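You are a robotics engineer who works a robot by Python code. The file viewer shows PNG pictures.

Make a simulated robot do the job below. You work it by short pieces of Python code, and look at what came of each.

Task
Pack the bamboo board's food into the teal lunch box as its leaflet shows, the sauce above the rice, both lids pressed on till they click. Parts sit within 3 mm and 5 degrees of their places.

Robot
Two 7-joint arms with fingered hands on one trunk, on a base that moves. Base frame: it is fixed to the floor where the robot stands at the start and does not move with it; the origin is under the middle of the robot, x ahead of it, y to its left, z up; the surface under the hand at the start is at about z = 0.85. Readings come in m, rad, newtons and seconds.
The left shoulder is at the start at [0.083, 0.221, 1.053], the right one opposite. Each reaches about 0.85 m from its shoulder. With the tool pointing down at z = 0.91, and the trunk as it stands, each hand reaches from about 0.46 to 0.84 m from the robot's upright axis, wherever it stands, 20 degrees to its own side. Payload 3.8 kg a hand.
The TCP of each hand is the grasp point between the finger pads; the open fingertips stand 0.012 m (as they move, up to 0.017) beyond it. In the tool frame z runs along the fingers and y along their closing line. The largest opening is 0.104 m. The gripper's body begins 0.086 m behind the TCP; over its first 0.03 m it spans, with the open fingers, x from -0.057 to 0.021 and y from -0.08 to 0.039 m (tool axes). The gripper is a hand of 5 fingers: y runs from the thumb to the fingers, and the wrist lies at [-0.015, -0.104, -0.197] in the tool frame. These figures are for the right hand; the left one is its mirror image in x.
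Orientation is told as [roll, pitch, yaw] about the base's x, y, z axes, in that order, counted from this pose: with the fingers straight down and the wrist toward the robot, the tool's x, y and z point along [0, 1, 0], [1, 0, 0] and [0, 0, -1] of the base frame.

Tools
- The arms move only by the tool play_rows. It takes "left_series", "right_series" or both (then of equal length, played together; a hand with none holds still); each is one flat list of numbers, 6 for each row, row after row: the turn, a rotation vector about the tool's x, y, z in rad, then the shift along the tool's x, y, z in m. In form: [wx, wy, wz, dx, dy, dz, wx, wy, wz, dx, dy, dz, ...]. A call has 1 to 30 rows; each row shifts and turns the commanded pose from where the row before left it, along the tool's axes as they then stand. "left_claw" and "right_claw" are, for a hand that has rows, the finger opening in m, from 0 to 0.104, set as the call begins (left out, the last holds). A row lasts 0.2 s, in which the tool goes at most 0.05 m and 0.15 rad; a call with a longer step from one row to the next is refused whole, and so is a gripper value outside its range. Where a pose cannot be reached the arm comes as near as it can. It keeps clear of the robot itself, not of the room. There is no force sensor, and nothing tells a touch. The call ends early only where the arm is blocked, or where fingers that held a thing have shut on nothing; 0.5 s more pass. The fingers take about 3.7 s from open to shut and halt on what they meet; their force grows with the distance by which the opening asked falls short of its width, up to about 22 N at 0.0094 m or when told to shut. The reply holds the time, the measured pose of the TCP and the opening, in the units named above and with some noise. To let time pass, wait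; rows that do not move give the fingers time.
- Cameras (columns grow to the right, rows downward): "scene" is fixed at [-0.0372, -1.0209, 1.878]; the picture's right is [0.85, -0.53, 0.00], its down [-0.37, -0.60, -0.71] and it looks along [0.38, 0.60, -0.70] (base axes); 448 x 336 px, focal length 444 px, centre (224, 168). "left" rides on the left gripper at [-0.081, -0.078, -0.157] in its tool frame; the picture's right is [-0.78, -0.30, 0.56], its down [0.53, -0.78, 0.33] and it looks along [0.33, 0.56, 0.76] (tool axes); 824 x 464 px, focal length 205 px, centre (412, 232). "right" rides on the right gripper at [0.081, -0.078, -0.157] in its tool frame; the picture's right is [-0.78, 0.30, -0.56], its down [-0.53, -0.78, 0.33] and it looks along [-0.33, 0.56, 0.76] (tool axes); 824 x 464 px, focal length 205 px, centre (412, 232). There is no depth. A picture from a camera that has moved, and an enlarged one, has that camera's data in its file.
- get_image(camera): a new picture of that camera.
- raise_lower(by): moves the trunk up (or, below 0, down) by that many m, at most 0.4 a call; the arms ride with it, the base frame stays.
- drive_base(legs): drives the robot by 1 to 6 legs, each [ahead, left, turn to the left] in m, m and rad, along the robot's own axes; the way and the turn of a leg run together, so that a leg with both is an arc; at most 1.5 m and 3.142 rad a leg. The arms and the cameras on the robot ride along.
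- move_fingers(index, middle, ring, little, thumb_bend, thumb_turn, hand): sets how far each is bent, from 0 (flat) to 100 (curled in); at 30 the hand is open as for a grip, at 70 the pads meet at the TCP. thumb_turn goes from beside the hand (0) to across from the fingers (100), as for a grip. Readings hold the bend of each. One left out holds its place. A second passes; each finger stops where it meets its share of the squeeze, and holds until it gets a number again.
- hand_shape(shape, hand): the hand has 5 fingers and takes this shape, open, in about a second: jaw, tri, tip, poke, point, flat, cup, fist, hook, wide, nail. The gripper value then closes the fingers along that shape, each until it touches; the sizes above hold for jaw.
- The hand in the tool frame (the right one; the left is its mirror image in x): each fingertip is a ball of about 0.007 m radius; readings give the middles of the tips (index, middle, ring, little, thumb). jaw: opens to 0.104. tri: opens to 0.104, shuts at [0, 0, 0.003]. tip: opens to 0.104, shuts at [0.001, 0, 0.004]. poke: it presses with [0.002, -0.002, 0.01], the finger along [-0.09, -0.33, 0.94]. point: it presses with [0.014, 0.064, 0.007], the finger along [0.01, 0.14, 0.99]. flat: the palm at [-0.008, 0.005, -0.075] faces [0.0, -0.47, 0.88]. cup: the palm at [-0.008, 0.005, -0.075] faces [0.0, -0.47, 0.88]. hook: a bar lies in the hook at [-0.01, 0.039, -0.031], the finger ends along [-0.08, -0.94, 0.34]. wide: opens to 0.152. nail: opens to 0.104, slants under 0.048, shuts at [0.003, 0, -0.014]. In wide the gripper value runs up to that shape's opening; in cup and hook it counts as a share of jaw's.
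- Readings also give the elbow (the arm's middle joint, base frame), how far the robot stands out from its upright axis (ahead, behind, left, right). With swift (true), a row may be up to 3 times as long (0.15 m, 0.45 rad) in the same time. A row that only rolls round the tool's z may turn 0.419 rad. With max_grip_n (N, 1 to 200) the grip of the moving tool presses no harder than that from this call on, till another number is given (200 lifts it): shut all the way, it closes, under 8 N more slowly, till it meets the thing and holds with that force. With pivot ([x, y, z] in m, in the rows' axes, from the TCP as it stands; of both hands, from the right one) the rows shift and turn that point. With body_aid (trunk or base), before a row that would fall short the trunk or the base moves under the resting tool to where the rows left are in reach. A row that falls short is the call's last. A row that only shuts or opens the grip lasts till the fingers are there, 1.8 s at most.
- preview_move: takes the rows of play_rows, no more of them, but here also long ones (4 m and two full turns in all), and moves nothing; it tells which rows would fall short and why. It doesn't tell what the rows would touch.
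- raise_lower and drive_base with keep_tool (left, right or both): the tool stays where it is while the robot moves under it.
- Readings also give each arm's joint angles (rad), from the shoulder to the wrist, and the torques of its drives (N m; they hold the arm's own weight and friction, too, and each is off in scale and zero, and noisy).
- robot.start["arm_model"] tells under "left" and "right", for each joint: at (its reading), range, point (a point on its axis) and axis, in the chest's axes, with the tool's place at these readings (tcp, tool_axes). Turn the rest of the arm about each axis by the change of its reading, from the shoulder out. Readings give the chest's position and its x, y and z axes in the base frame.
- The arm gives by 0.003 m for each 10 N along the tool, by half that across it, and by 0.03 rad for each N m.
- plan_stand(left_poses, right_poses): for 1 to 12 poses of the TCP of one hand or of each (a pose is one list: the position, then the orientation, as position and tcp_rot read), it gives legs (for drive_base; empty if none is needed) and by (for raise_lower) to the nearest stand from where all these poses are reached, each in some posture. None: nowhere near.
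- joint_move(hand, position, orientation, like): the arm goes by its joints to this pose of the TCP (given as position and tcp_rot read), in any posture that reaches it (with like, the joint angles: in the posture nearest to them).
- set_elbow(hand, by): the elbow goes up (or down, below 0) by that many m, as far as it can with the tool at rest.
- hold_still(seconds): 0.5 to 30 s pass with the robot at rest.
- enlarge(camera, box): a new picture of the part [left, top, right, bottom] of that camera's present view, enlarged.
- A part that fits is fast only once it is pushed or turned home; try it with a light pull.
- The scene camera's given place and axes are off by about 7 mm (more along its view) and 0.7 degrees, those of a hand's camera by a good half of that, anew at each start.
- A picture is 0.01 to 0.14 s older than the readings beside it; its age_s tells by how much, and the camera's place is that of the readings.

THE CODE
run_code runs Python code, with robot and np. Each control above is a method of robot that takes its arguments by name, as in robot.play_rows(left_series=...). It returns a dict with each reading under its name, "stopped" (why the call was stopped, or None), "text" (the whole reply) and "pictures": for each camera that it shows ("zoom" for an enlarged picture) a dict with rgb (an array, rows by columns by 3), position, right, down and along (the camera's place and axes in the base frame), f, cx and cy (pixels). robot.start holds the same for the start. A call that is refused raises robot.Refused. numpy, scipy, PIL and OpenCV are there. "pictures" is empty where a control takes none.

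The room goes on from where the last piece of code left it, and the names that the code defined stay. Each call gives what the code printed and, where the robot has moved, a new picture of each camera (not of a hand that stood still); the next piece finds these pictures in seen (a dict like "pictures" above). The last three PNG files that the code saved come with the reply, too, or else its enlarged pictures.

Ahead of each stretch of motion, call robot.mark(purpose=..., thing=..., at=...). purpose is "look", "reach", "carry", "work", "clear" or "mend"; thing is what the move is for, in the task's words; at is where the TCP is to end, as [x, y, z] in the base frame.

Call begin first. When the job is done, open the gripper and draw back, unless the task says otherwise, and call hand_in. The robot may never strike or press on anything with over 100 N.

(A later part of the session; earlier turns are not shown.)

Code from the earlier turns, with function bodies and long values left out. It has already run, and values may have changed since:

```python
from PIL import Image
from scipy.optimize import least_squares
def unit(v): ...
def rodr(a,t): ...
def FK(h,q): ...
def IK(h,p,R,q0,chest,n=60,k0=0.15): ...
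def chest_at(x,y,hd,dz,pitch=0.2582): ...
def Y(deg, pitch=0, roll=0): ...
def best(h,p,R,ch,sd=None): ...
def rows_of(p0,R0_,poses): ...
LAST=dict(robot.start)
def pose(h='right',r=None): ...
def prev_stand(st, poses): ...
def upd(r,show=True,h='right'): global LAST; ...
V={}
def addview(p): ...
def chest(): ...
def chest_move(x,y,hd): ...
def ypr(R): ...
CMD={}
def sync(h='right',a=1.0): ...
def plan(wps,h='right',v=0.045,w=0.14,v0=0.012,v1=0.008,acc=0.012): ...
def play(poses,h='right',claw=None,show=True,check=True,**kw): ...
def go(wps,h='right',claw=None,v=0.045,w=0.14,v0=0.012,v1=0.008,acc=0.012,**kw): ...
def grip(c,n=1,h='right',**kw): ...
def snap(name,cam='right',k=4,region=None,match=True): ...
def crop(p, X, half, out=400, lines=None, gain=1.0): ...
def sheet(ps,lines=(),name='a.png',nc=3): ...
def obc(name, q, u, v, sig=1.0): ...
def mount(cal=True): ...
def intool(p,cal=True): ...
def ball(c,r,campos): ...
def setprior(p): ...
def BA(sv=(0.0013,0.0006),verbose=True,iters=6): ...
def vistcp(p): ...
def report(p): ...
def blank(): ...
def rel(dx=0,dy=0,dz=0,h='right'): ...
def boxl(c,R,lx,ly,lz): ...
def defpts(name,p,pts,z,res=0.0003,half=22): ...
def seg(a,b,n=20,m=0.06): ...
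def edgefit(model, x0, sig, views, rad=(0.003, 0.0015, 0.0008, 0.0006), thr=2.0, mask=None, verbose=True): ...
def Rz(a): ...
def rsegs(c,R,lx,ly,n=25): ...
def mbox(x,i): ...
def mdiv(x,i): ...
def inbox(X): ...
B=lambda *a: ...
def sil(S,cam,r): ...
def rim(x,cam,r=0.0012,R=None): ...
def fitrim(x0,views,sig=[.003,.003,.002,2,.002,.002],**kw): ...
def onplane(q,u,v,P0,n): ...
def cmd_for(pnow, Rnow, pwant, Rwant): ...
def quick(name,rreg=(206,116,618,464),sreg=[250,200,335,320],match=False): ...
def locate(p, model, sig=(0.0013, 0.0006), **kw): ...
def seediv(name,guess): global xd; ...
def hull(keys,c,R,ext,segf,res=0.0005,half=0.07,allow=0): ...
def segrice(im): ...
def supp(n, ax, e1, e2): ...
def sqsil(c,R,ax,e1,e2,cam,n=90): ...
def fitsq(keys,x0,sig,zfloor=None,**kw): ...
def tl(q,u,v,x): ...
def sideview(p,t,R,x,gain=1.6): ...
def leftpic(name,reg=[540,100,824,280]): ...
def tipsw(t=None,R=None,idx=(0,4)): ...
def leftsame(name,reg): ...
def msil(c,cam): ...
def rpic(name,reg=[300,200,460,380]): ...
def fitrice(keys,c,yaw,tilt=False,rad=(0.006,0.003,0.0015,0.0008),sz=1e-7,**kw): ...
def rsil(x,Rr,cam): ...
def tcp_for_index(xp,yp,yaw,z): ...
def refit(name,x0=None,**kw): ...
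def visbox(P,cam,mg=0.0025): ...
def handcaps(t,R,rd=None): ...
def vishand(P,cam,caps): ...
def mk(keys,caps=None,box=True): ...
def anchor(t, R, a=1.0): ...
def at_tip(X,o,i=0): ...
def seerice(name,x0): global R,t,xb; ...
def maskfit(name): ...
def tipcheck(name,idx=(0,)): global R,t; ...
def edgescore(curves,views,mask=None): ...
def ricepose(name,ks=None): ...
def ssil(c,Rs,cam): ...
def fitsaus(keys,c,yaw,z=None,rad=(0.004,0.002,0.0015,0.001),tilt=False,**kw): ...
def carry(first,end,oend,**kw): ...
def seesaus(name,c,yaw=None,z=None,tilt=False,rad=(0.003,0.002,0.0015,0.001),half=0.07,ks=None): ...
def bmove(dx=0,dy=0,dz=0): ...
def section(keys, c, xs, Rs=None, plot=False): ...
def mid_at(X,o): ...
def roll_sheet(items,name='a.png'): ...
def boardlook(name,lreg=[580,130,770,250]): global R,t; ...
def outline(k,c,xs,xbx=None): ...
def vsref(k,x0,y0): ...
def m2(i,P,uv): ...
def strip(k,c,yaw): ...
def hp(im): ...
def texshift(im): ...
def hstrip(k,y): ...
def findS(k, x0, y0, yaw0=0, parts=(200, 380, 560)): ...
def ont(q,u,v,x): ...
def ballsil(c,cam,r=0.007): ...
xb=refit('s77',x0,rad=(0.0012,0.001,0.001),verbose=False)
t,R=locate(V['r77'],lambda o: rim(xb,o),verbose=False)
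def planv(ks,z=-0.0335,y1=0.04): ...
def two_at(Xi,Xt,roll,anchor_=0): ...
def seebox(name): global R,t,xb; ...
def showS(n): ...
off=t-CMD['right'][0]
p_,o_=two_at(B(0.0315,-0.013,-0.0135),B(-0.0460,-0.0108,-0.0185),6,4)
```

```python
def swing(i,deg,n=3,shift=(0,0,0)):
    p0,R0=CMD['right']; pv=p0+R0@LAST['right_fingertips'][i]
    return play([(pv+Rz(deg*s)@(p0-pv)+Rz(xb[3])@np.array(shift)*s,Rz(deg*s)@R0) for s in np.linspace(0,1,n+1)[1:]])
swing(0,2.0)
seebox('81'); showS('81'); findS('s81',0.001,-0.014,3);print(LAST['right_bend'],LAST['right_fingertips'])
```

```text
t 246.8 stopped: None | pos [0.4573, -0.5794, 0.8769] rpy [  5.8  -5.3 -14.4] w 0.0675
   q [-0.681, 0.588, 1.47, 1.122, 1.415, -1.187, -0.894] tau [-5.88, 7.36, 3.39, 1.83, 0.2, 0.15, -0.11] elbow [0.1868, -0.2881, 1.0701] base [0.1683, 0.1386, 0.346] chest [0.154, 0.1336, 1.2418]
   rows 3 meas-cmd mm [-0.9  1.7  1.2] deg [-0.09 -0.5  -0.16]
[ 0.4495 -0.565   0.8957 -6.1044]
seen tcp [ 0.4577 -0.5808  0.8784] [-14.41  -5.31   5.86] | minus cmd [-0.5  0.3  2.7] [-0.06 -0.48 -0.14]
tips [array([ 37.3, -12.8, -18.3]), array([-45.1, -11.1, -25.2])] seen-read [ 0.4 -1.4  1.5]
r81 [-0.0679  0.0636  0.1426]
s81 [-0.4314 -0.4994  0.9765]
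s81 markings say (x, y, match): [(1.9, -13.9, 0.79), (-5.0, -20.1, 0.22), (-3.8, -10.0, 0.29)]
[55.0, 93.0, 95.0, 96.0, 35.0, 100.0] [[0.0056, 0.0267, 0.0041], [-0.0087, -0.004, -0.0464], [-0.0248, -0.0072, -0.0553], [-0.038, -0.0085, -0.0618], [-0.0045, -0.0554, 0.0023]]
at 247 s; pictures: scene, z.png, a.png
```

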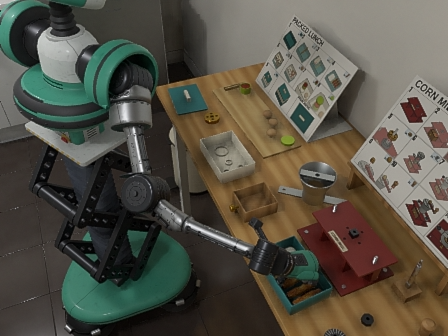

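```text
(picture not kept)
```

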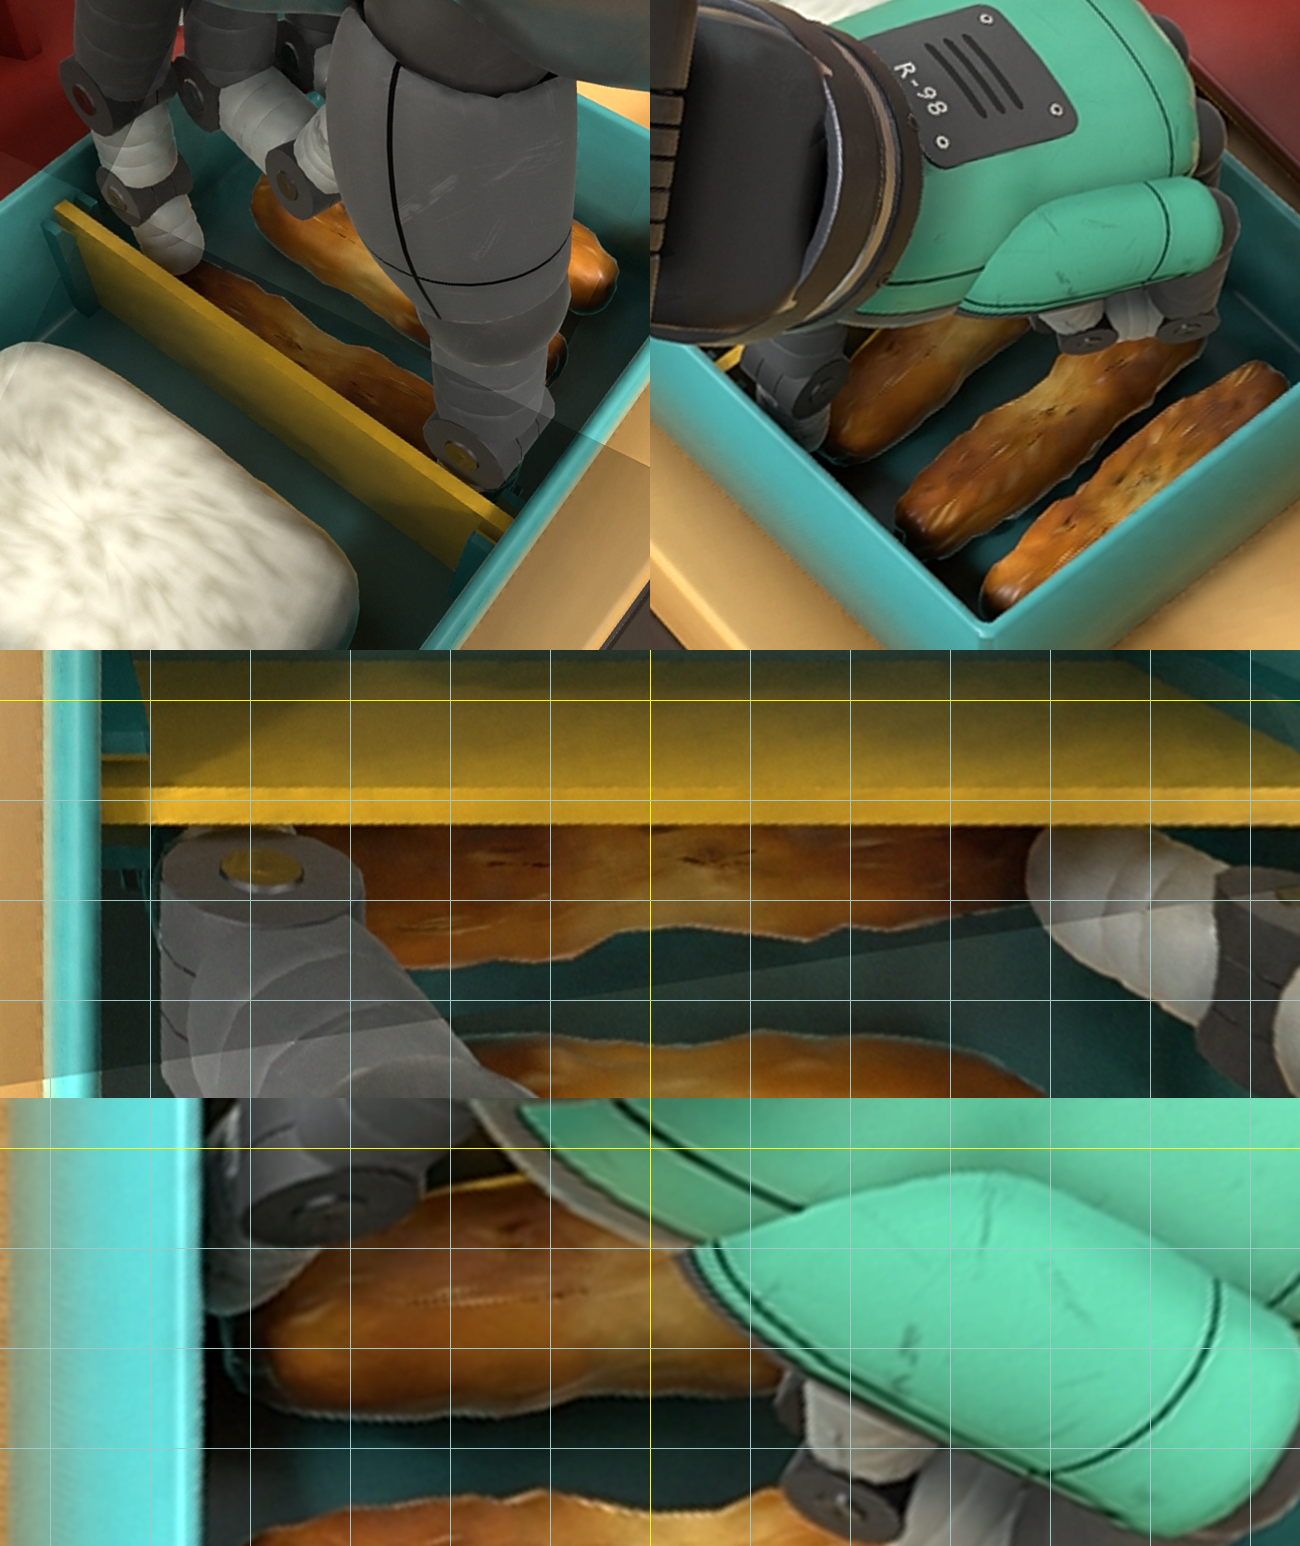

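```python
swing(0,2.9)
seebox('82'); showS('82'); findS('s82',0.001,-0.015,6);print(LAST['right_bend'],LAST['right_fingertips'])
```

```text
t 247.7 stopped: None | pos [0.4572, -0.583, 0.8787] rpy [  6.   -5.3 -11.3] w 0.0678
   q [-0.677, 0.623, 1.475, 1.059, 1.445, -1.223, -0.97] tau [-6.34, 7.87, 3.53, 2.05, 0.29, 0.3, -0.1] elbow [0.1953, -0.2914, 1.0753] base [0.1682, 0.1386, 0.346] chest [0.1542, 0.1333, 1.2418]
   rows 3 meas-cmd mm [-1.  -0.5  3. ] deg [ 0.16 -0.44  0.02]
[ 0.4495 -0.5651  0.8957 -6.1157]
seen tcp [ 0.4576 -0.5827  0.8783] [-11.31  -5.28   5.98] | minus cmd [-0.6 -0.2  2.6] [ 0.14 -0.45 -0.02]
tips [array([ 36.5, -12.3, -17.7]), array([-45.1, -15.9, -25.3])] seen-read [ 0.4  0.3 -0.4]
r82 [-0.0719  0.057   0.1426]
s82 [-0.4314 -0.4994  0.9765]
s82 markings say (x, y, match): [(1.9, -16.3, 0.75), (-2.9, -7.4, 0.32), (-0.2, -16.6, 0.29)]
[55.0, 93.0, 95.0, 96.0, 35.0, 100.0] [[0.0065, 0.0259, 0.0033], [-0.0087, -0.004, -0.0464], [-0.0248, -0.0072, -0.0553], [-0.038, -0.0085, -0.0618], [-0.0045, -0.0554, 0.0023]]
at 248 s; pictures: scene, right, z.png, a.png
```

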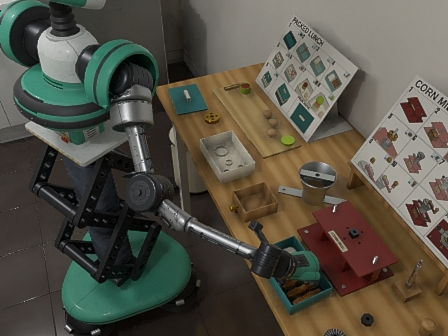

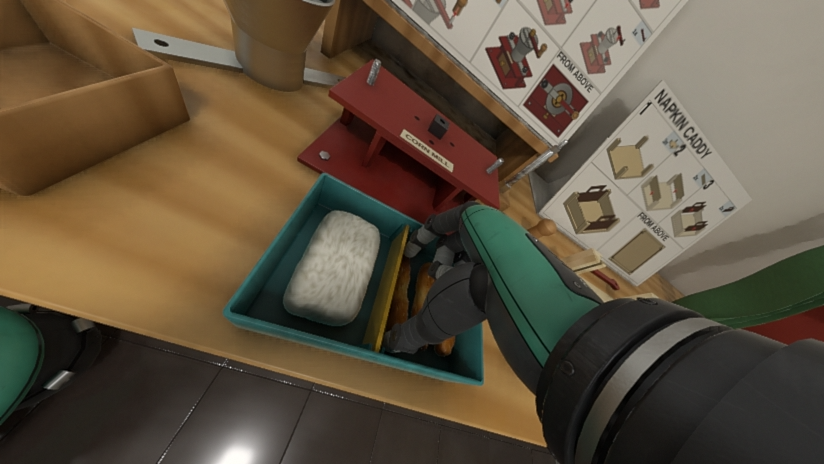

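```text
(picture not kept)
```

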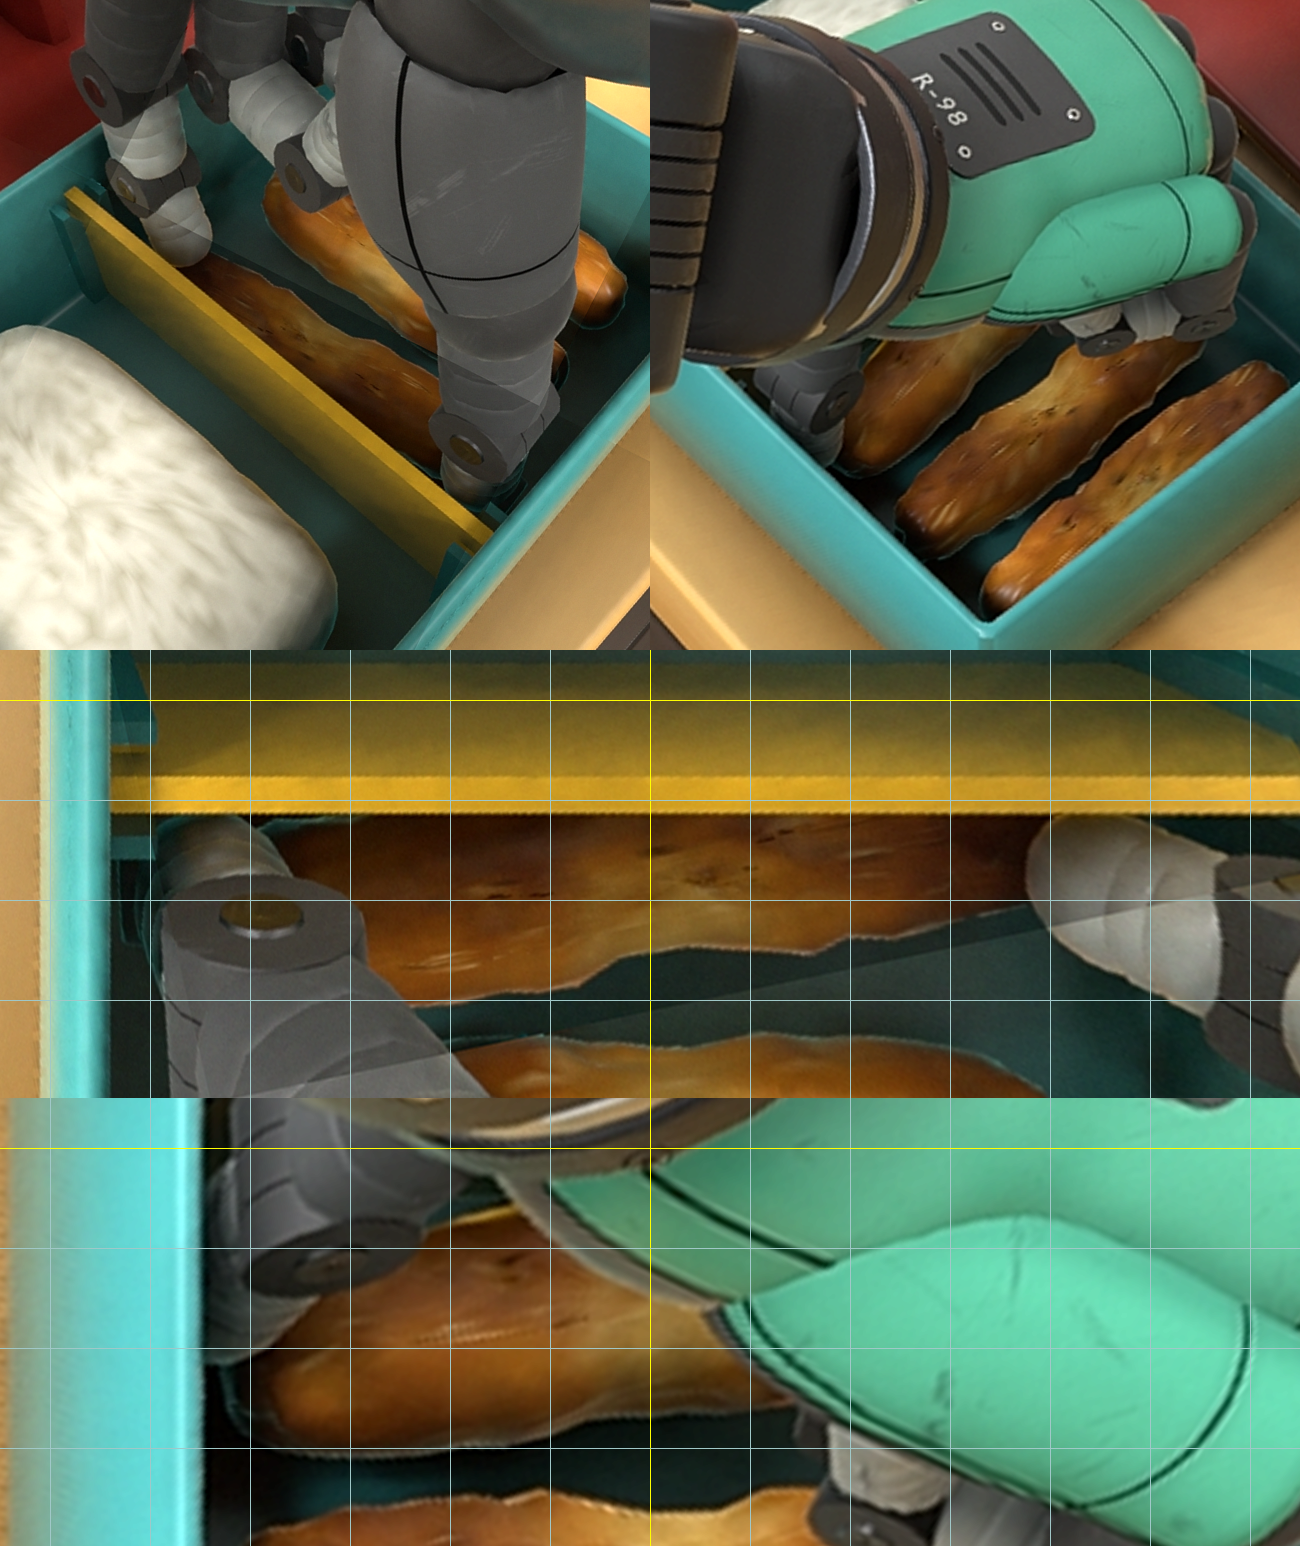

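```python
go([(bmove(-0.0025,0,0),None)],v=0.0013)
go([(bmove(0.0008,0,0.008),None)],v=0.004)
upd(robot.move_fingers(thumb_bend=54,hand='right')); print(LAST['right_bend'],LAST['right_fingertips'])
seebox('83'); showS('83'); findS('s83',0.001,-0.016,7)
```

```text
t 248.4 stopped: None | pos [0.4551, -0.5827, 0.8782] rpy [  6.1  -5.4 -11.4] w 0.0683
   q [-0.679, 0.618, 1.478, 1.061, 1.447, -1.225, -0.974] tau [-7.41, 8.01, 3.81, 2.05, 0.22, 0.12, -0.15] elbow [0.1952, -0.2936, 1.0737] base [0.1683, 0.1385, 0.346] chest [0.1542, 0.1335, 1.2418]
   rows 2 meas-cmd mm [-0.6 -0.5  2.5] deg [ 0.05 -0.55  0.13]
t 249.7 stopped: None | pos [0.4556, -0.5827, 0.8838] rpy [  6.   -5.4 -11.4] w 0.0671
   q [-0.689, 0.621, 1.485, 1.075, 1.445, -1.234, -0.956] tau [-6.8, 8.78, 4.56, 2.81, 0.73, 0.32, 0.01] elbow [0.1957, -0.291, 1.0765] base [0.1682, 0.1386, 0.346] chest [0.1541, 0.133, 1.2419]
   rows 3 meas-cmd mm [-0.9 -0.4  0.1] deg [ 0.05 -0.55  0.02]
t 251.0 stopped: None | pos [0.4556, -0.5826, 0.8838] rpy [  6.   -5.4 -11.4] w 0.0559
   q [-0.689, 0.621, 1.485, 1.075, 1.445, -1.234, -0.956] tau [-6.23, 8.57, 4.4, 2.69, 0.72, 0.4, -0.02] elbow [0.1957, -0.291, 1.0765] base [0.1682, 0.1386, 0.346] chest [0.1541, 0.133, 1.2419]
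[55.0, 93.0, 95.0, 96.0, 37.0, 100.0] [[0.0056, 0.0259, 0.0047], [-0.0087, -0.004, -0.0464], [-0.0248, -0.0072, -0.0553], [-0.038, -0.0085, -0.0618], [-0.004, -0.0438, 0.004]]
[ 0.4495 -0.565   0.8957 -6.1258]
seen tcp [ 0.4561 -0.5833  0.8843] [-11.32  -5.3    6.  ] | minus cmd [-0.5 -1.   0.6] [ 0.13 -0.47  0.  ]
tips [array([ 35.1, -13.8, -13.1]), array([-34.9, -17.1, -19.8])] seen-read [ 0.5 -0.7  0.5]
r83 [-0.0734  0.0562  0.1487]
s83 [-0.4313 -0.4995  0.9765]
s83 markings say (x, y, match): [(4.4, -19.3, 0.7), (-4.2, -20.9, 0.32), (1.4, -14.7, 0.27)]
at 251 s; pictures: scene, right, z.png, a.png
```

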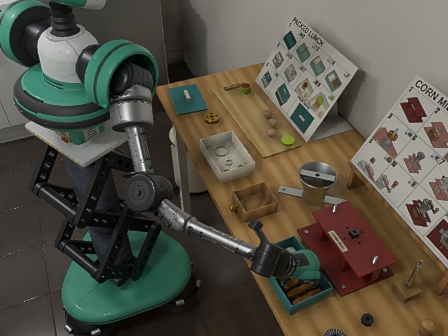

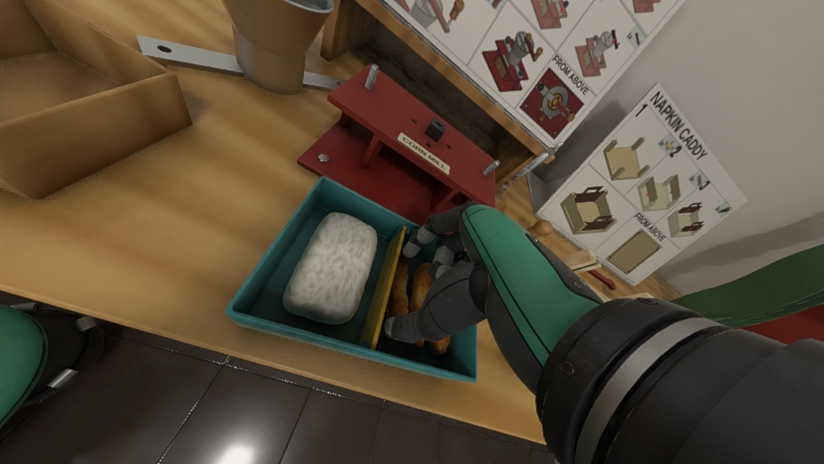

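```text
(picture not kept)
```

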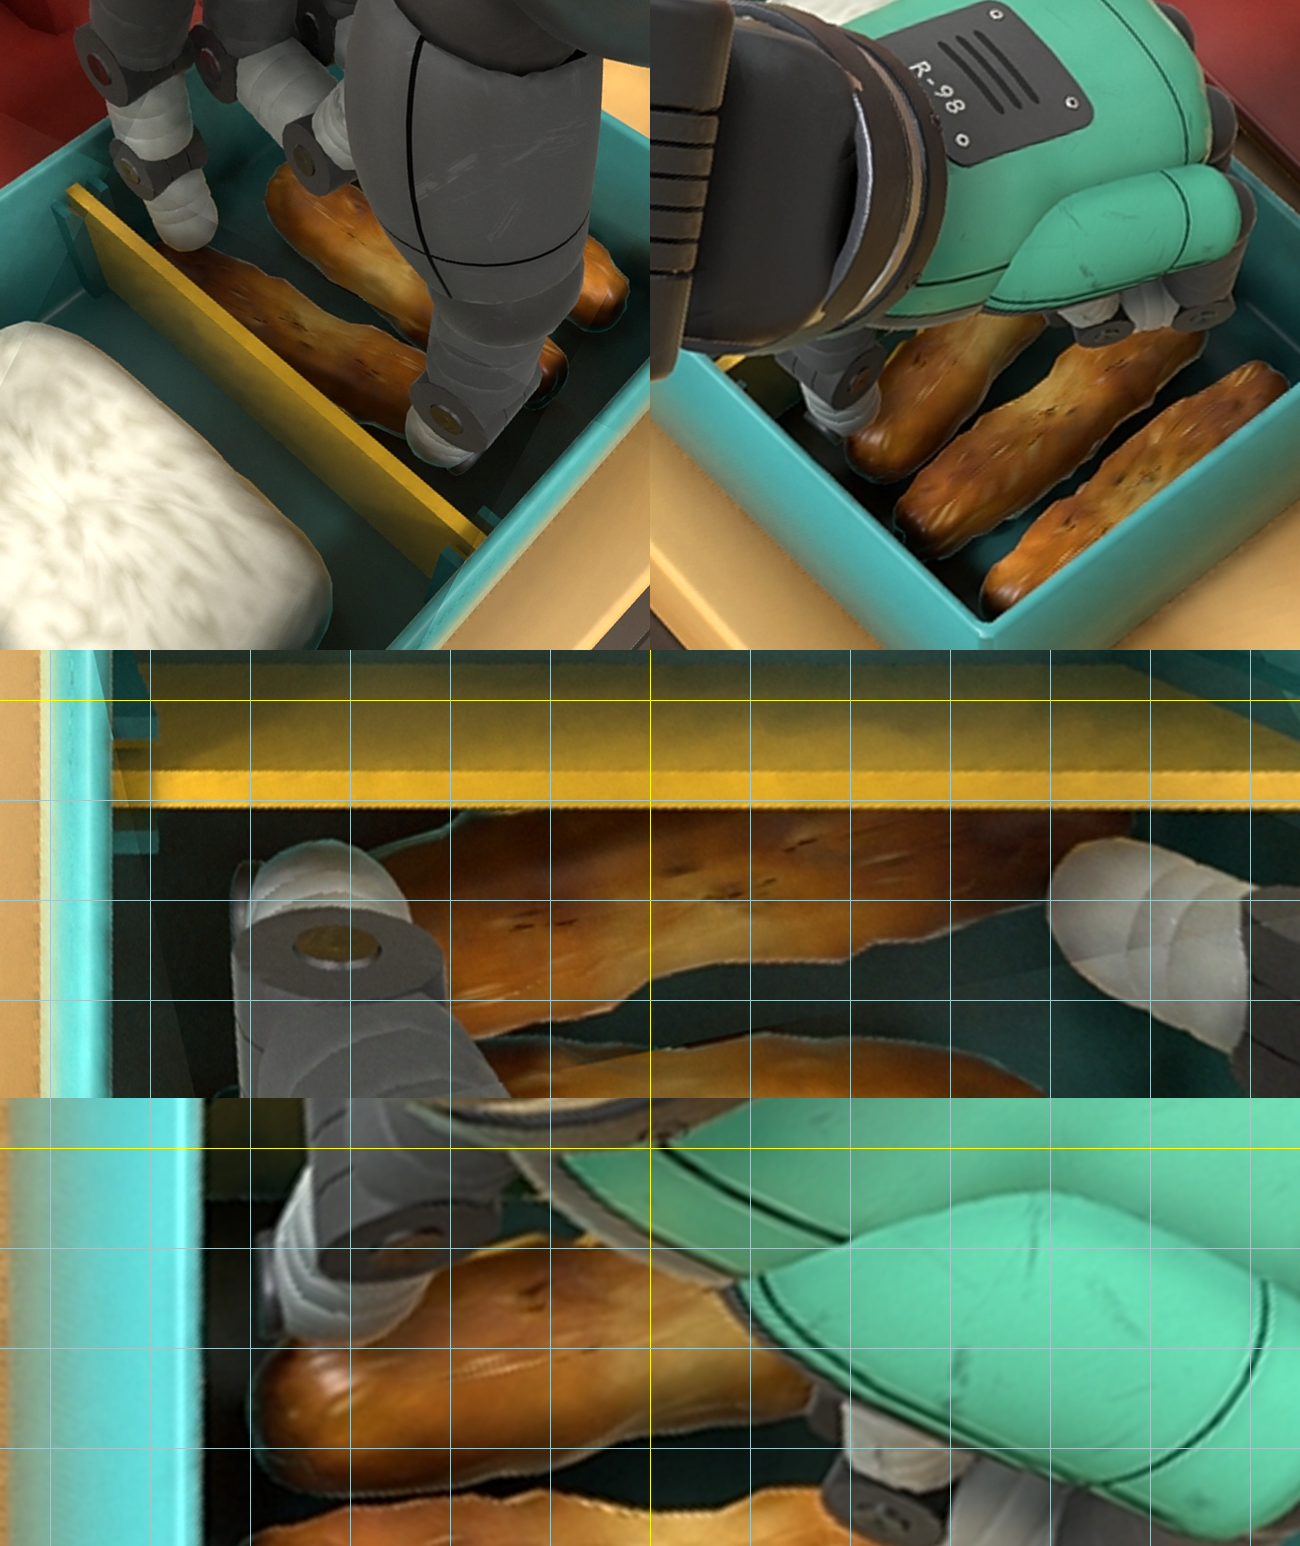

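```python
upd(robot.move_fingers(thumb_bend=36,hand='right')); print(LAST['right_bend'],LAST['right_fingertips'])
seebox('84'); showS('84'); findS('s84',0.004,-0.0175,11)
```

```text
t 252.2 stopped: None | pos [0.4556, -0.5826, 0.8838] rpy [  6.   -5.4 -11.4] w 0.063
   q [-0.689, 0.621, 1.485, 1.075, 1.445, -1.234, -0.956] tau [-6.42, 8.76, 4.35, 2.76, 0.73, 0.36, -0.02] elbow [0.1957, -0.291, 1.0765] base [0.1682, 0.1386, 0.346] chest [0.1541, 0.133, 1.2419]
[55.0, 93.0, 95.0, 96.0, 37.0, 100.0] [[0.0056, 0.0259, 0.0047], [-0.0087, -0.004, -0.0464], [-0.0248, -0.0072, -0.0553], [-0.038, -0.0085, -0.0618], [-0.0047, -0.0512, 0.0017]]
[ 0.4495 -0.565   0.8957 -6.1194]
seen tcp [ 0.4561 -0.5833  0.8843] [-11.32  -5.31   6.  ] | minus cmd [-0.5 -1.   0.6] [ 0.13 -0.48  0.  ]
tips [array([ 35.1, -13.8, -13.1]), array([-42.5, -17.3, -18.3])] seen-read [ 0.5 -0.7  0.5]
r84 [-0.0734  0.0562  0.1487]
s84 [-0.4313 -0.4995  0.9765]
s84 markings say (x, y, match): [(4.7, -18.4, 0.81), (3.6, -17.9, 0.24), (10.0, -12.2, 0.33)]
at 252 s; pictures: scene, right, z.png, a.png
```

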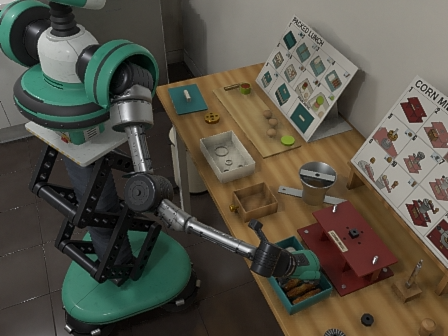

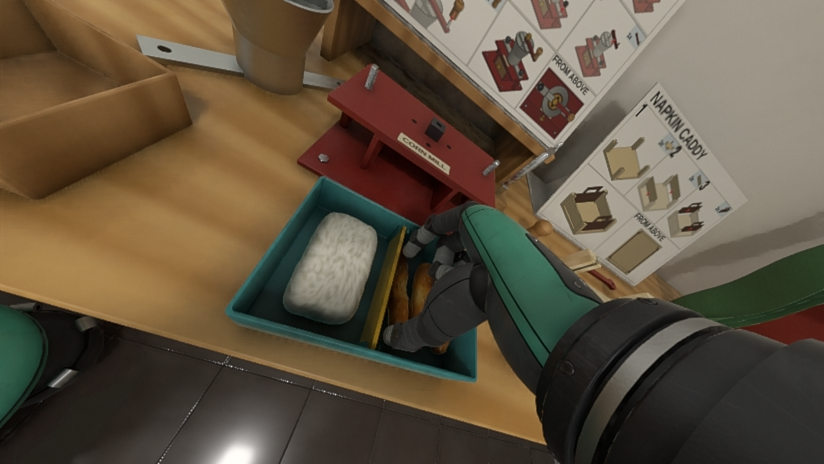

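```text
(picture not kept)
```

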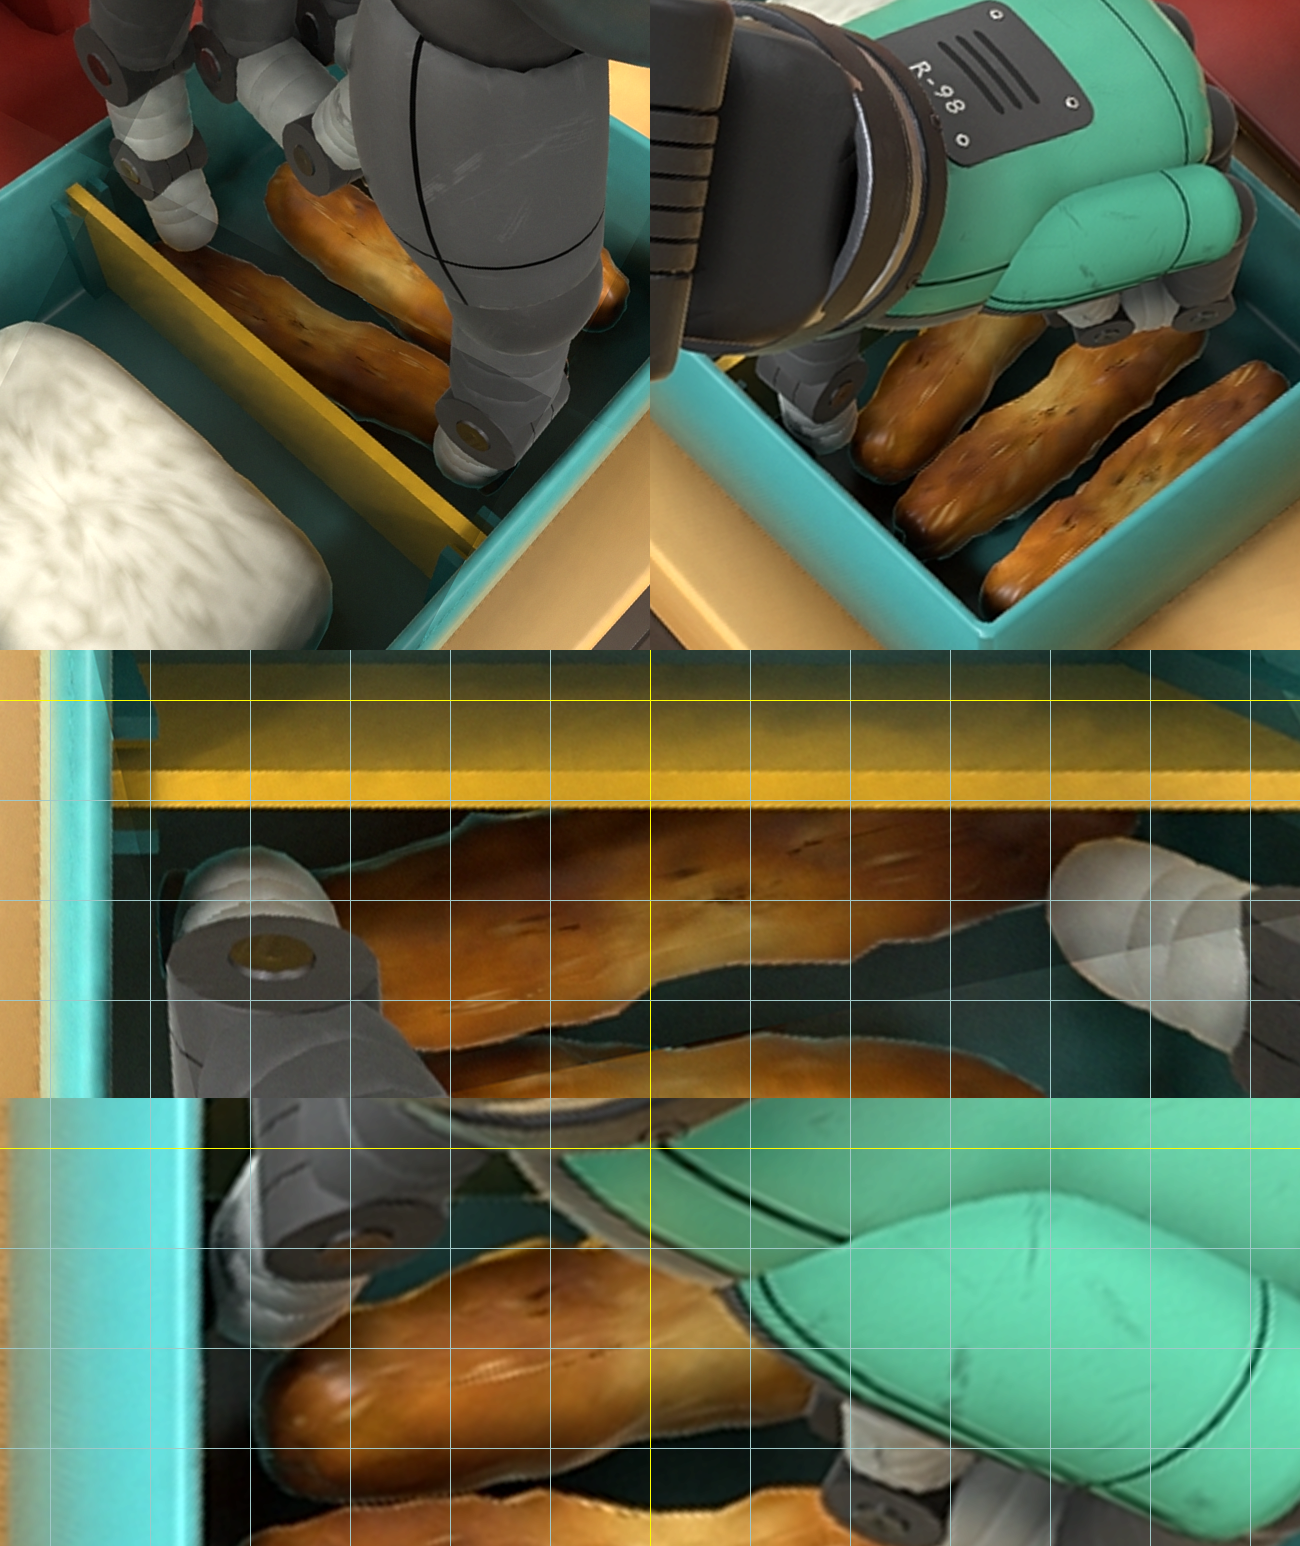

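```python
off=t-CMD['right'][0]
p_,o_=two_at(B(0.036,-0.0118,-0.0135),B(-0.0385,-0.0345,-0.0195),6,4)
go([(bmove(0,0,0.005),None),(p_-off+[0,0,0.006],o_),(p_-off,o_)],v=0.005,w=0.08)
seebox('85'); showS('85'); findS('s85',0.004,-0.0175,12)
```

```text
orient [ 3.  -5.9  6. ] spacing 77.8 wanted 78.1
t 253.9 stopped: None | pos [0.4579, -0.5883, 0.8839] rpy [ 5.8 -5.8  3. ] w 0.0661
   q [-0.674, 0.798, 1.489, 0.77, 1.532, -1.393, -1.292] tau [-6.12, 9.34, 3.28, 2.58, 0.74, 0.23, 0.02] elbow [0.2316, -0.3199, 1.1019] base [0.1682, 0.1386, 0.346] chest [0.1541, 0.133, 1.2419]
   rows 6 meas-cmd mm [-0.5 -1.2  0.9] deg [ 0.03  0.08 -0.21]
[ 0.4495 -0.565   0.8957 -6.085 ]
seen tcp [ 0.4579 -0.5872  0.8842] [ 3.03 -5.8   5.8 ] | minus cmd [-0.5 -0.1  1.3] [ 0.02  0.06 -0.2 ]
tips [array([ 35.6, -11.1, -12.9]), array([-40.1, -34.7, -21.1])] seen-read [-0.   1.1  0.3]
r85 [-0.0883  0.0304  0.1476]
s85 [-0.4316 -0.4993  0.9765]
s85 markings say (x, y, match): [(6.2, -19.7, 0.31), (6.7, -21.4, 0.62), (6.4, -23.3, 0.29)]
at 254 s; pictures: scene, right, z.png, a.png
```

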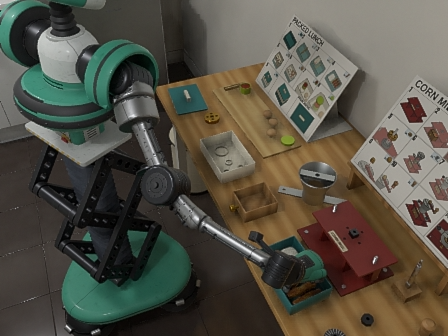

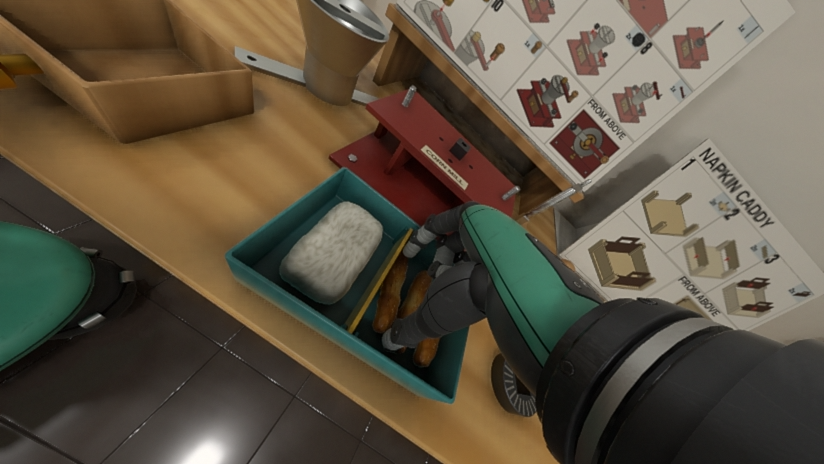

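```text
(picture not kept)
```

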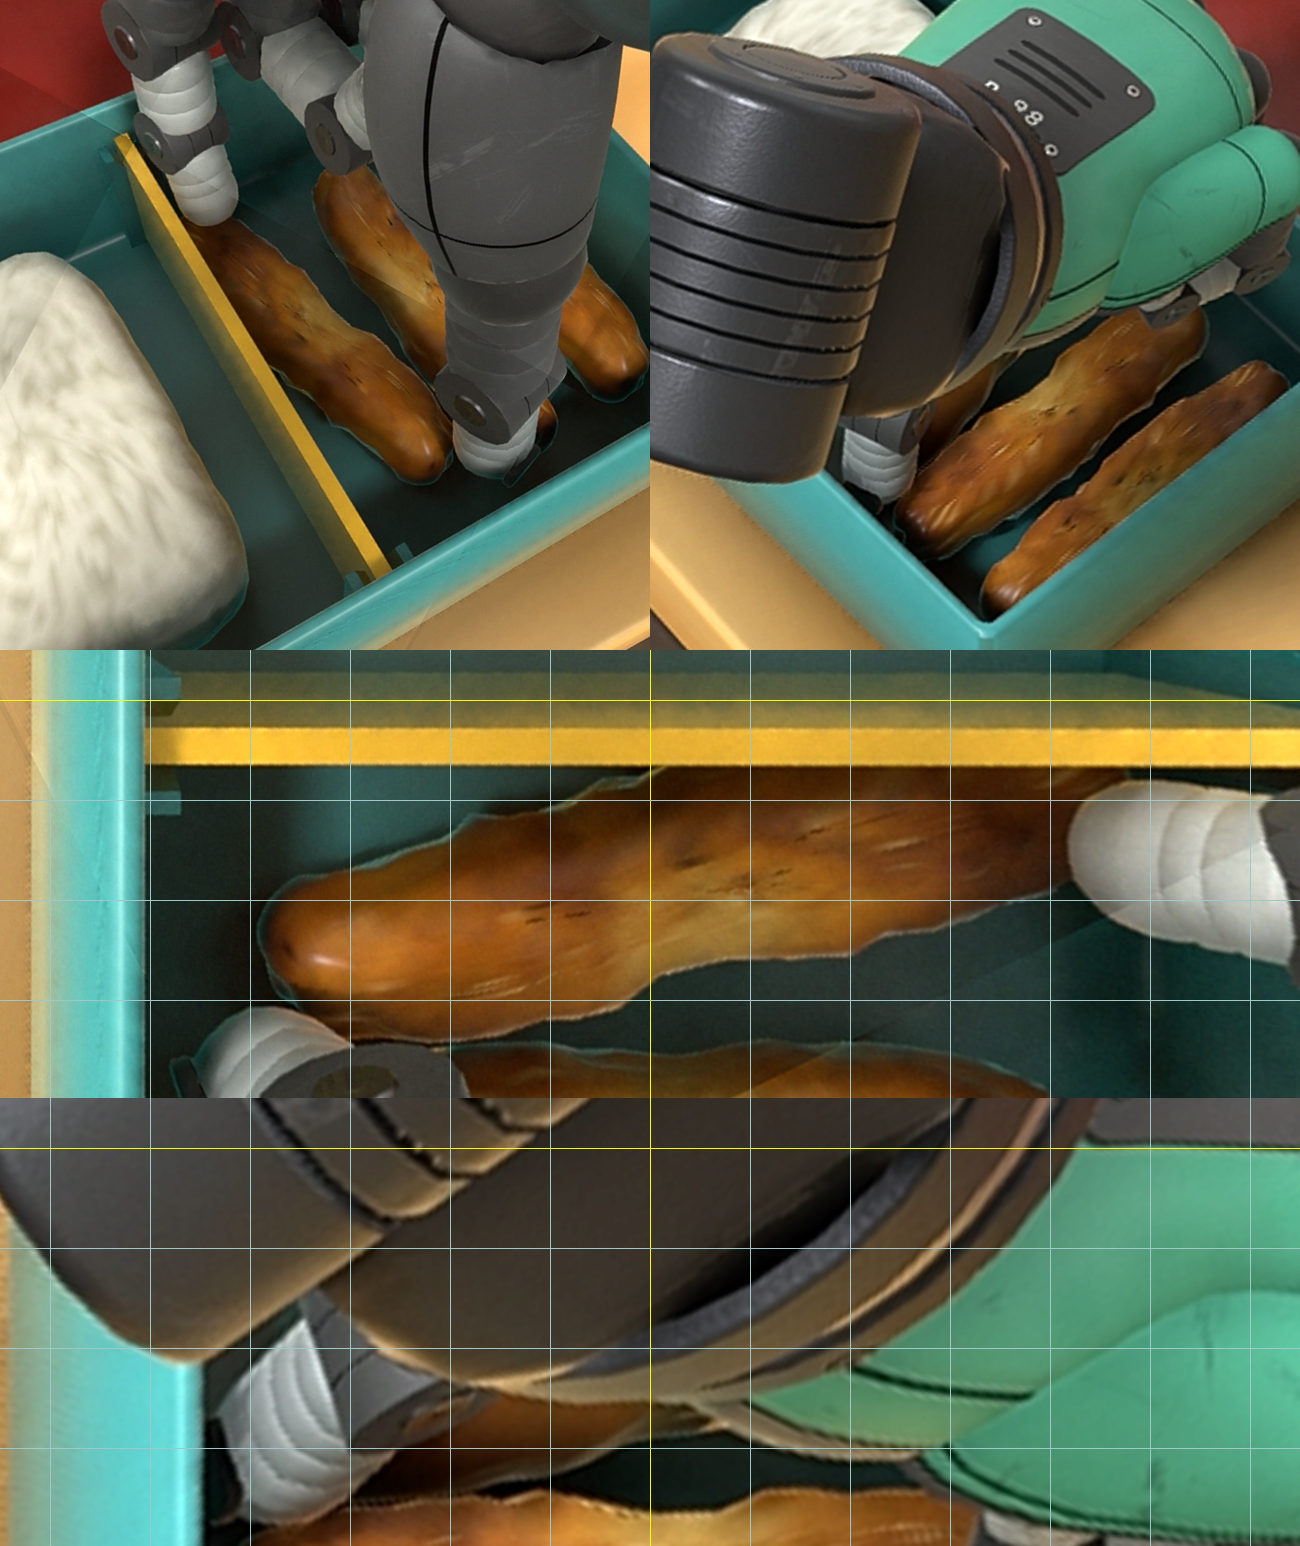

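```python
go([(bmove(0,0,-0.0064),None)],v=0.003)
swing(0,-4.0,4)
seebox('86'); showS('86'); findS('s86',0.004,-0.0165,10); print(LAST['right_bend'],LAST['right_fingertips'])
```

```text
t 254.8 stopped: None | pos [0.4584, -0.5863, 0.8795] rpy [ 5.8 -5.8  2.9] w 0.0663
   q [-0.661, 0.803, 1.482, 0.749, 1.531, -1.386, -1.307] tau [-4.93, 9.06, 2.39, 1.96, 0.46, 0.12, -0.11] elbow [0.2349, -0.3222, 1.0992] base [0.1682, 0.1386, 0.346] chest [0.1543, 0.1317, 1.2425]
   rows 3 meas-cmd mm [0.  0.8 2.9] deg [-0.09  0.02 -0.21]
t 256.1 stopped: None | pos [0.4572, -0.5863, 0.8789] rpy [ 6.  -6.5 -0.9] w 0.0682
   q [-0.665, 0.737, 1.491, 0.853, 1.517, -1.346, -1.22] tau [-6.22, 8.18, 3.1, 2.3, 0.42, 0.16, -0.02] elbow [0.2204, -0.3113, 1.0913] base [0.1682, 0.1386, 0.346] chest [0.1545, 0.1315, 1.2425]
   rows 4 meas-cmd mm [-0.7 -1.   2.3] deg [ 0.07 -0.61 -0.04]
[ 0.4494 -0.565   0.8957 -6.1035]
seen tcp [ 0.4572 -0.585   0.8792] [-0.88 -6.48  5.92] | minus cmd [-0.8  0.3  2.6] [ 0.12 -0.61 -0.08]
tips [array([ 35.9, -10.8, -16.3]), array([-43.9, -29.4, -25.8])] seen-read [-0.   1.3  0.3]
r86 [-0.0873  0.0386  0.1416]
s86 [-0.4314 -0.4994  0.9765]
s86 markings say (x, y, match): [(-2.0, -13.4, 0.35), (-2.0, -13.5, 0.56), (2.3, -22.1, 0.22)]
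[55.0, 93.0, 95.0, 96.0, 33.0, 100.0] [[0.0055, 0.0266, 0.0034], [-0.0087, -0.004, -0.0464], [-0.0248, -0.0072, -0.0553], [-0.038, -0.0085, -0.0618], [-0.0057, -0.0551, 0.0025]]
at 256 s; pictures: scene, right, z.png, a.png
```

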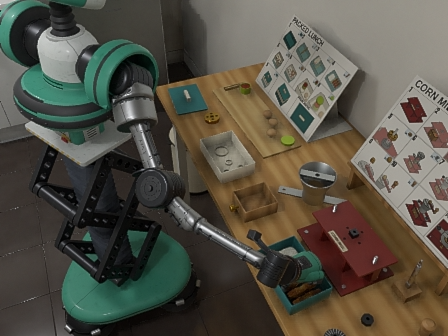

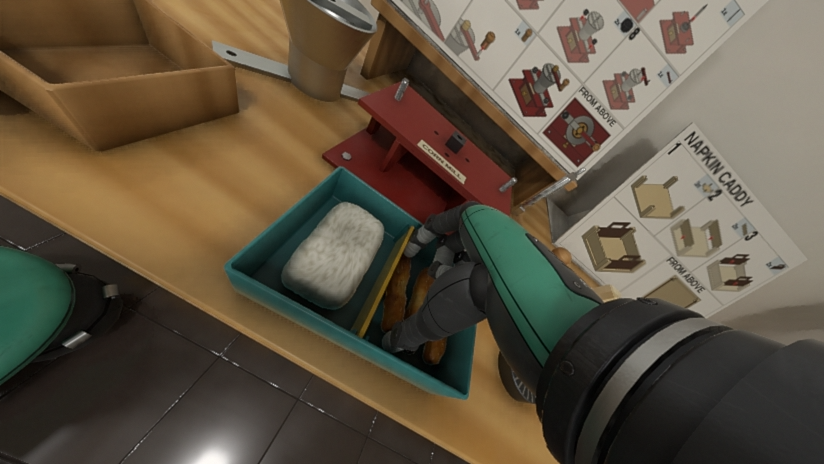

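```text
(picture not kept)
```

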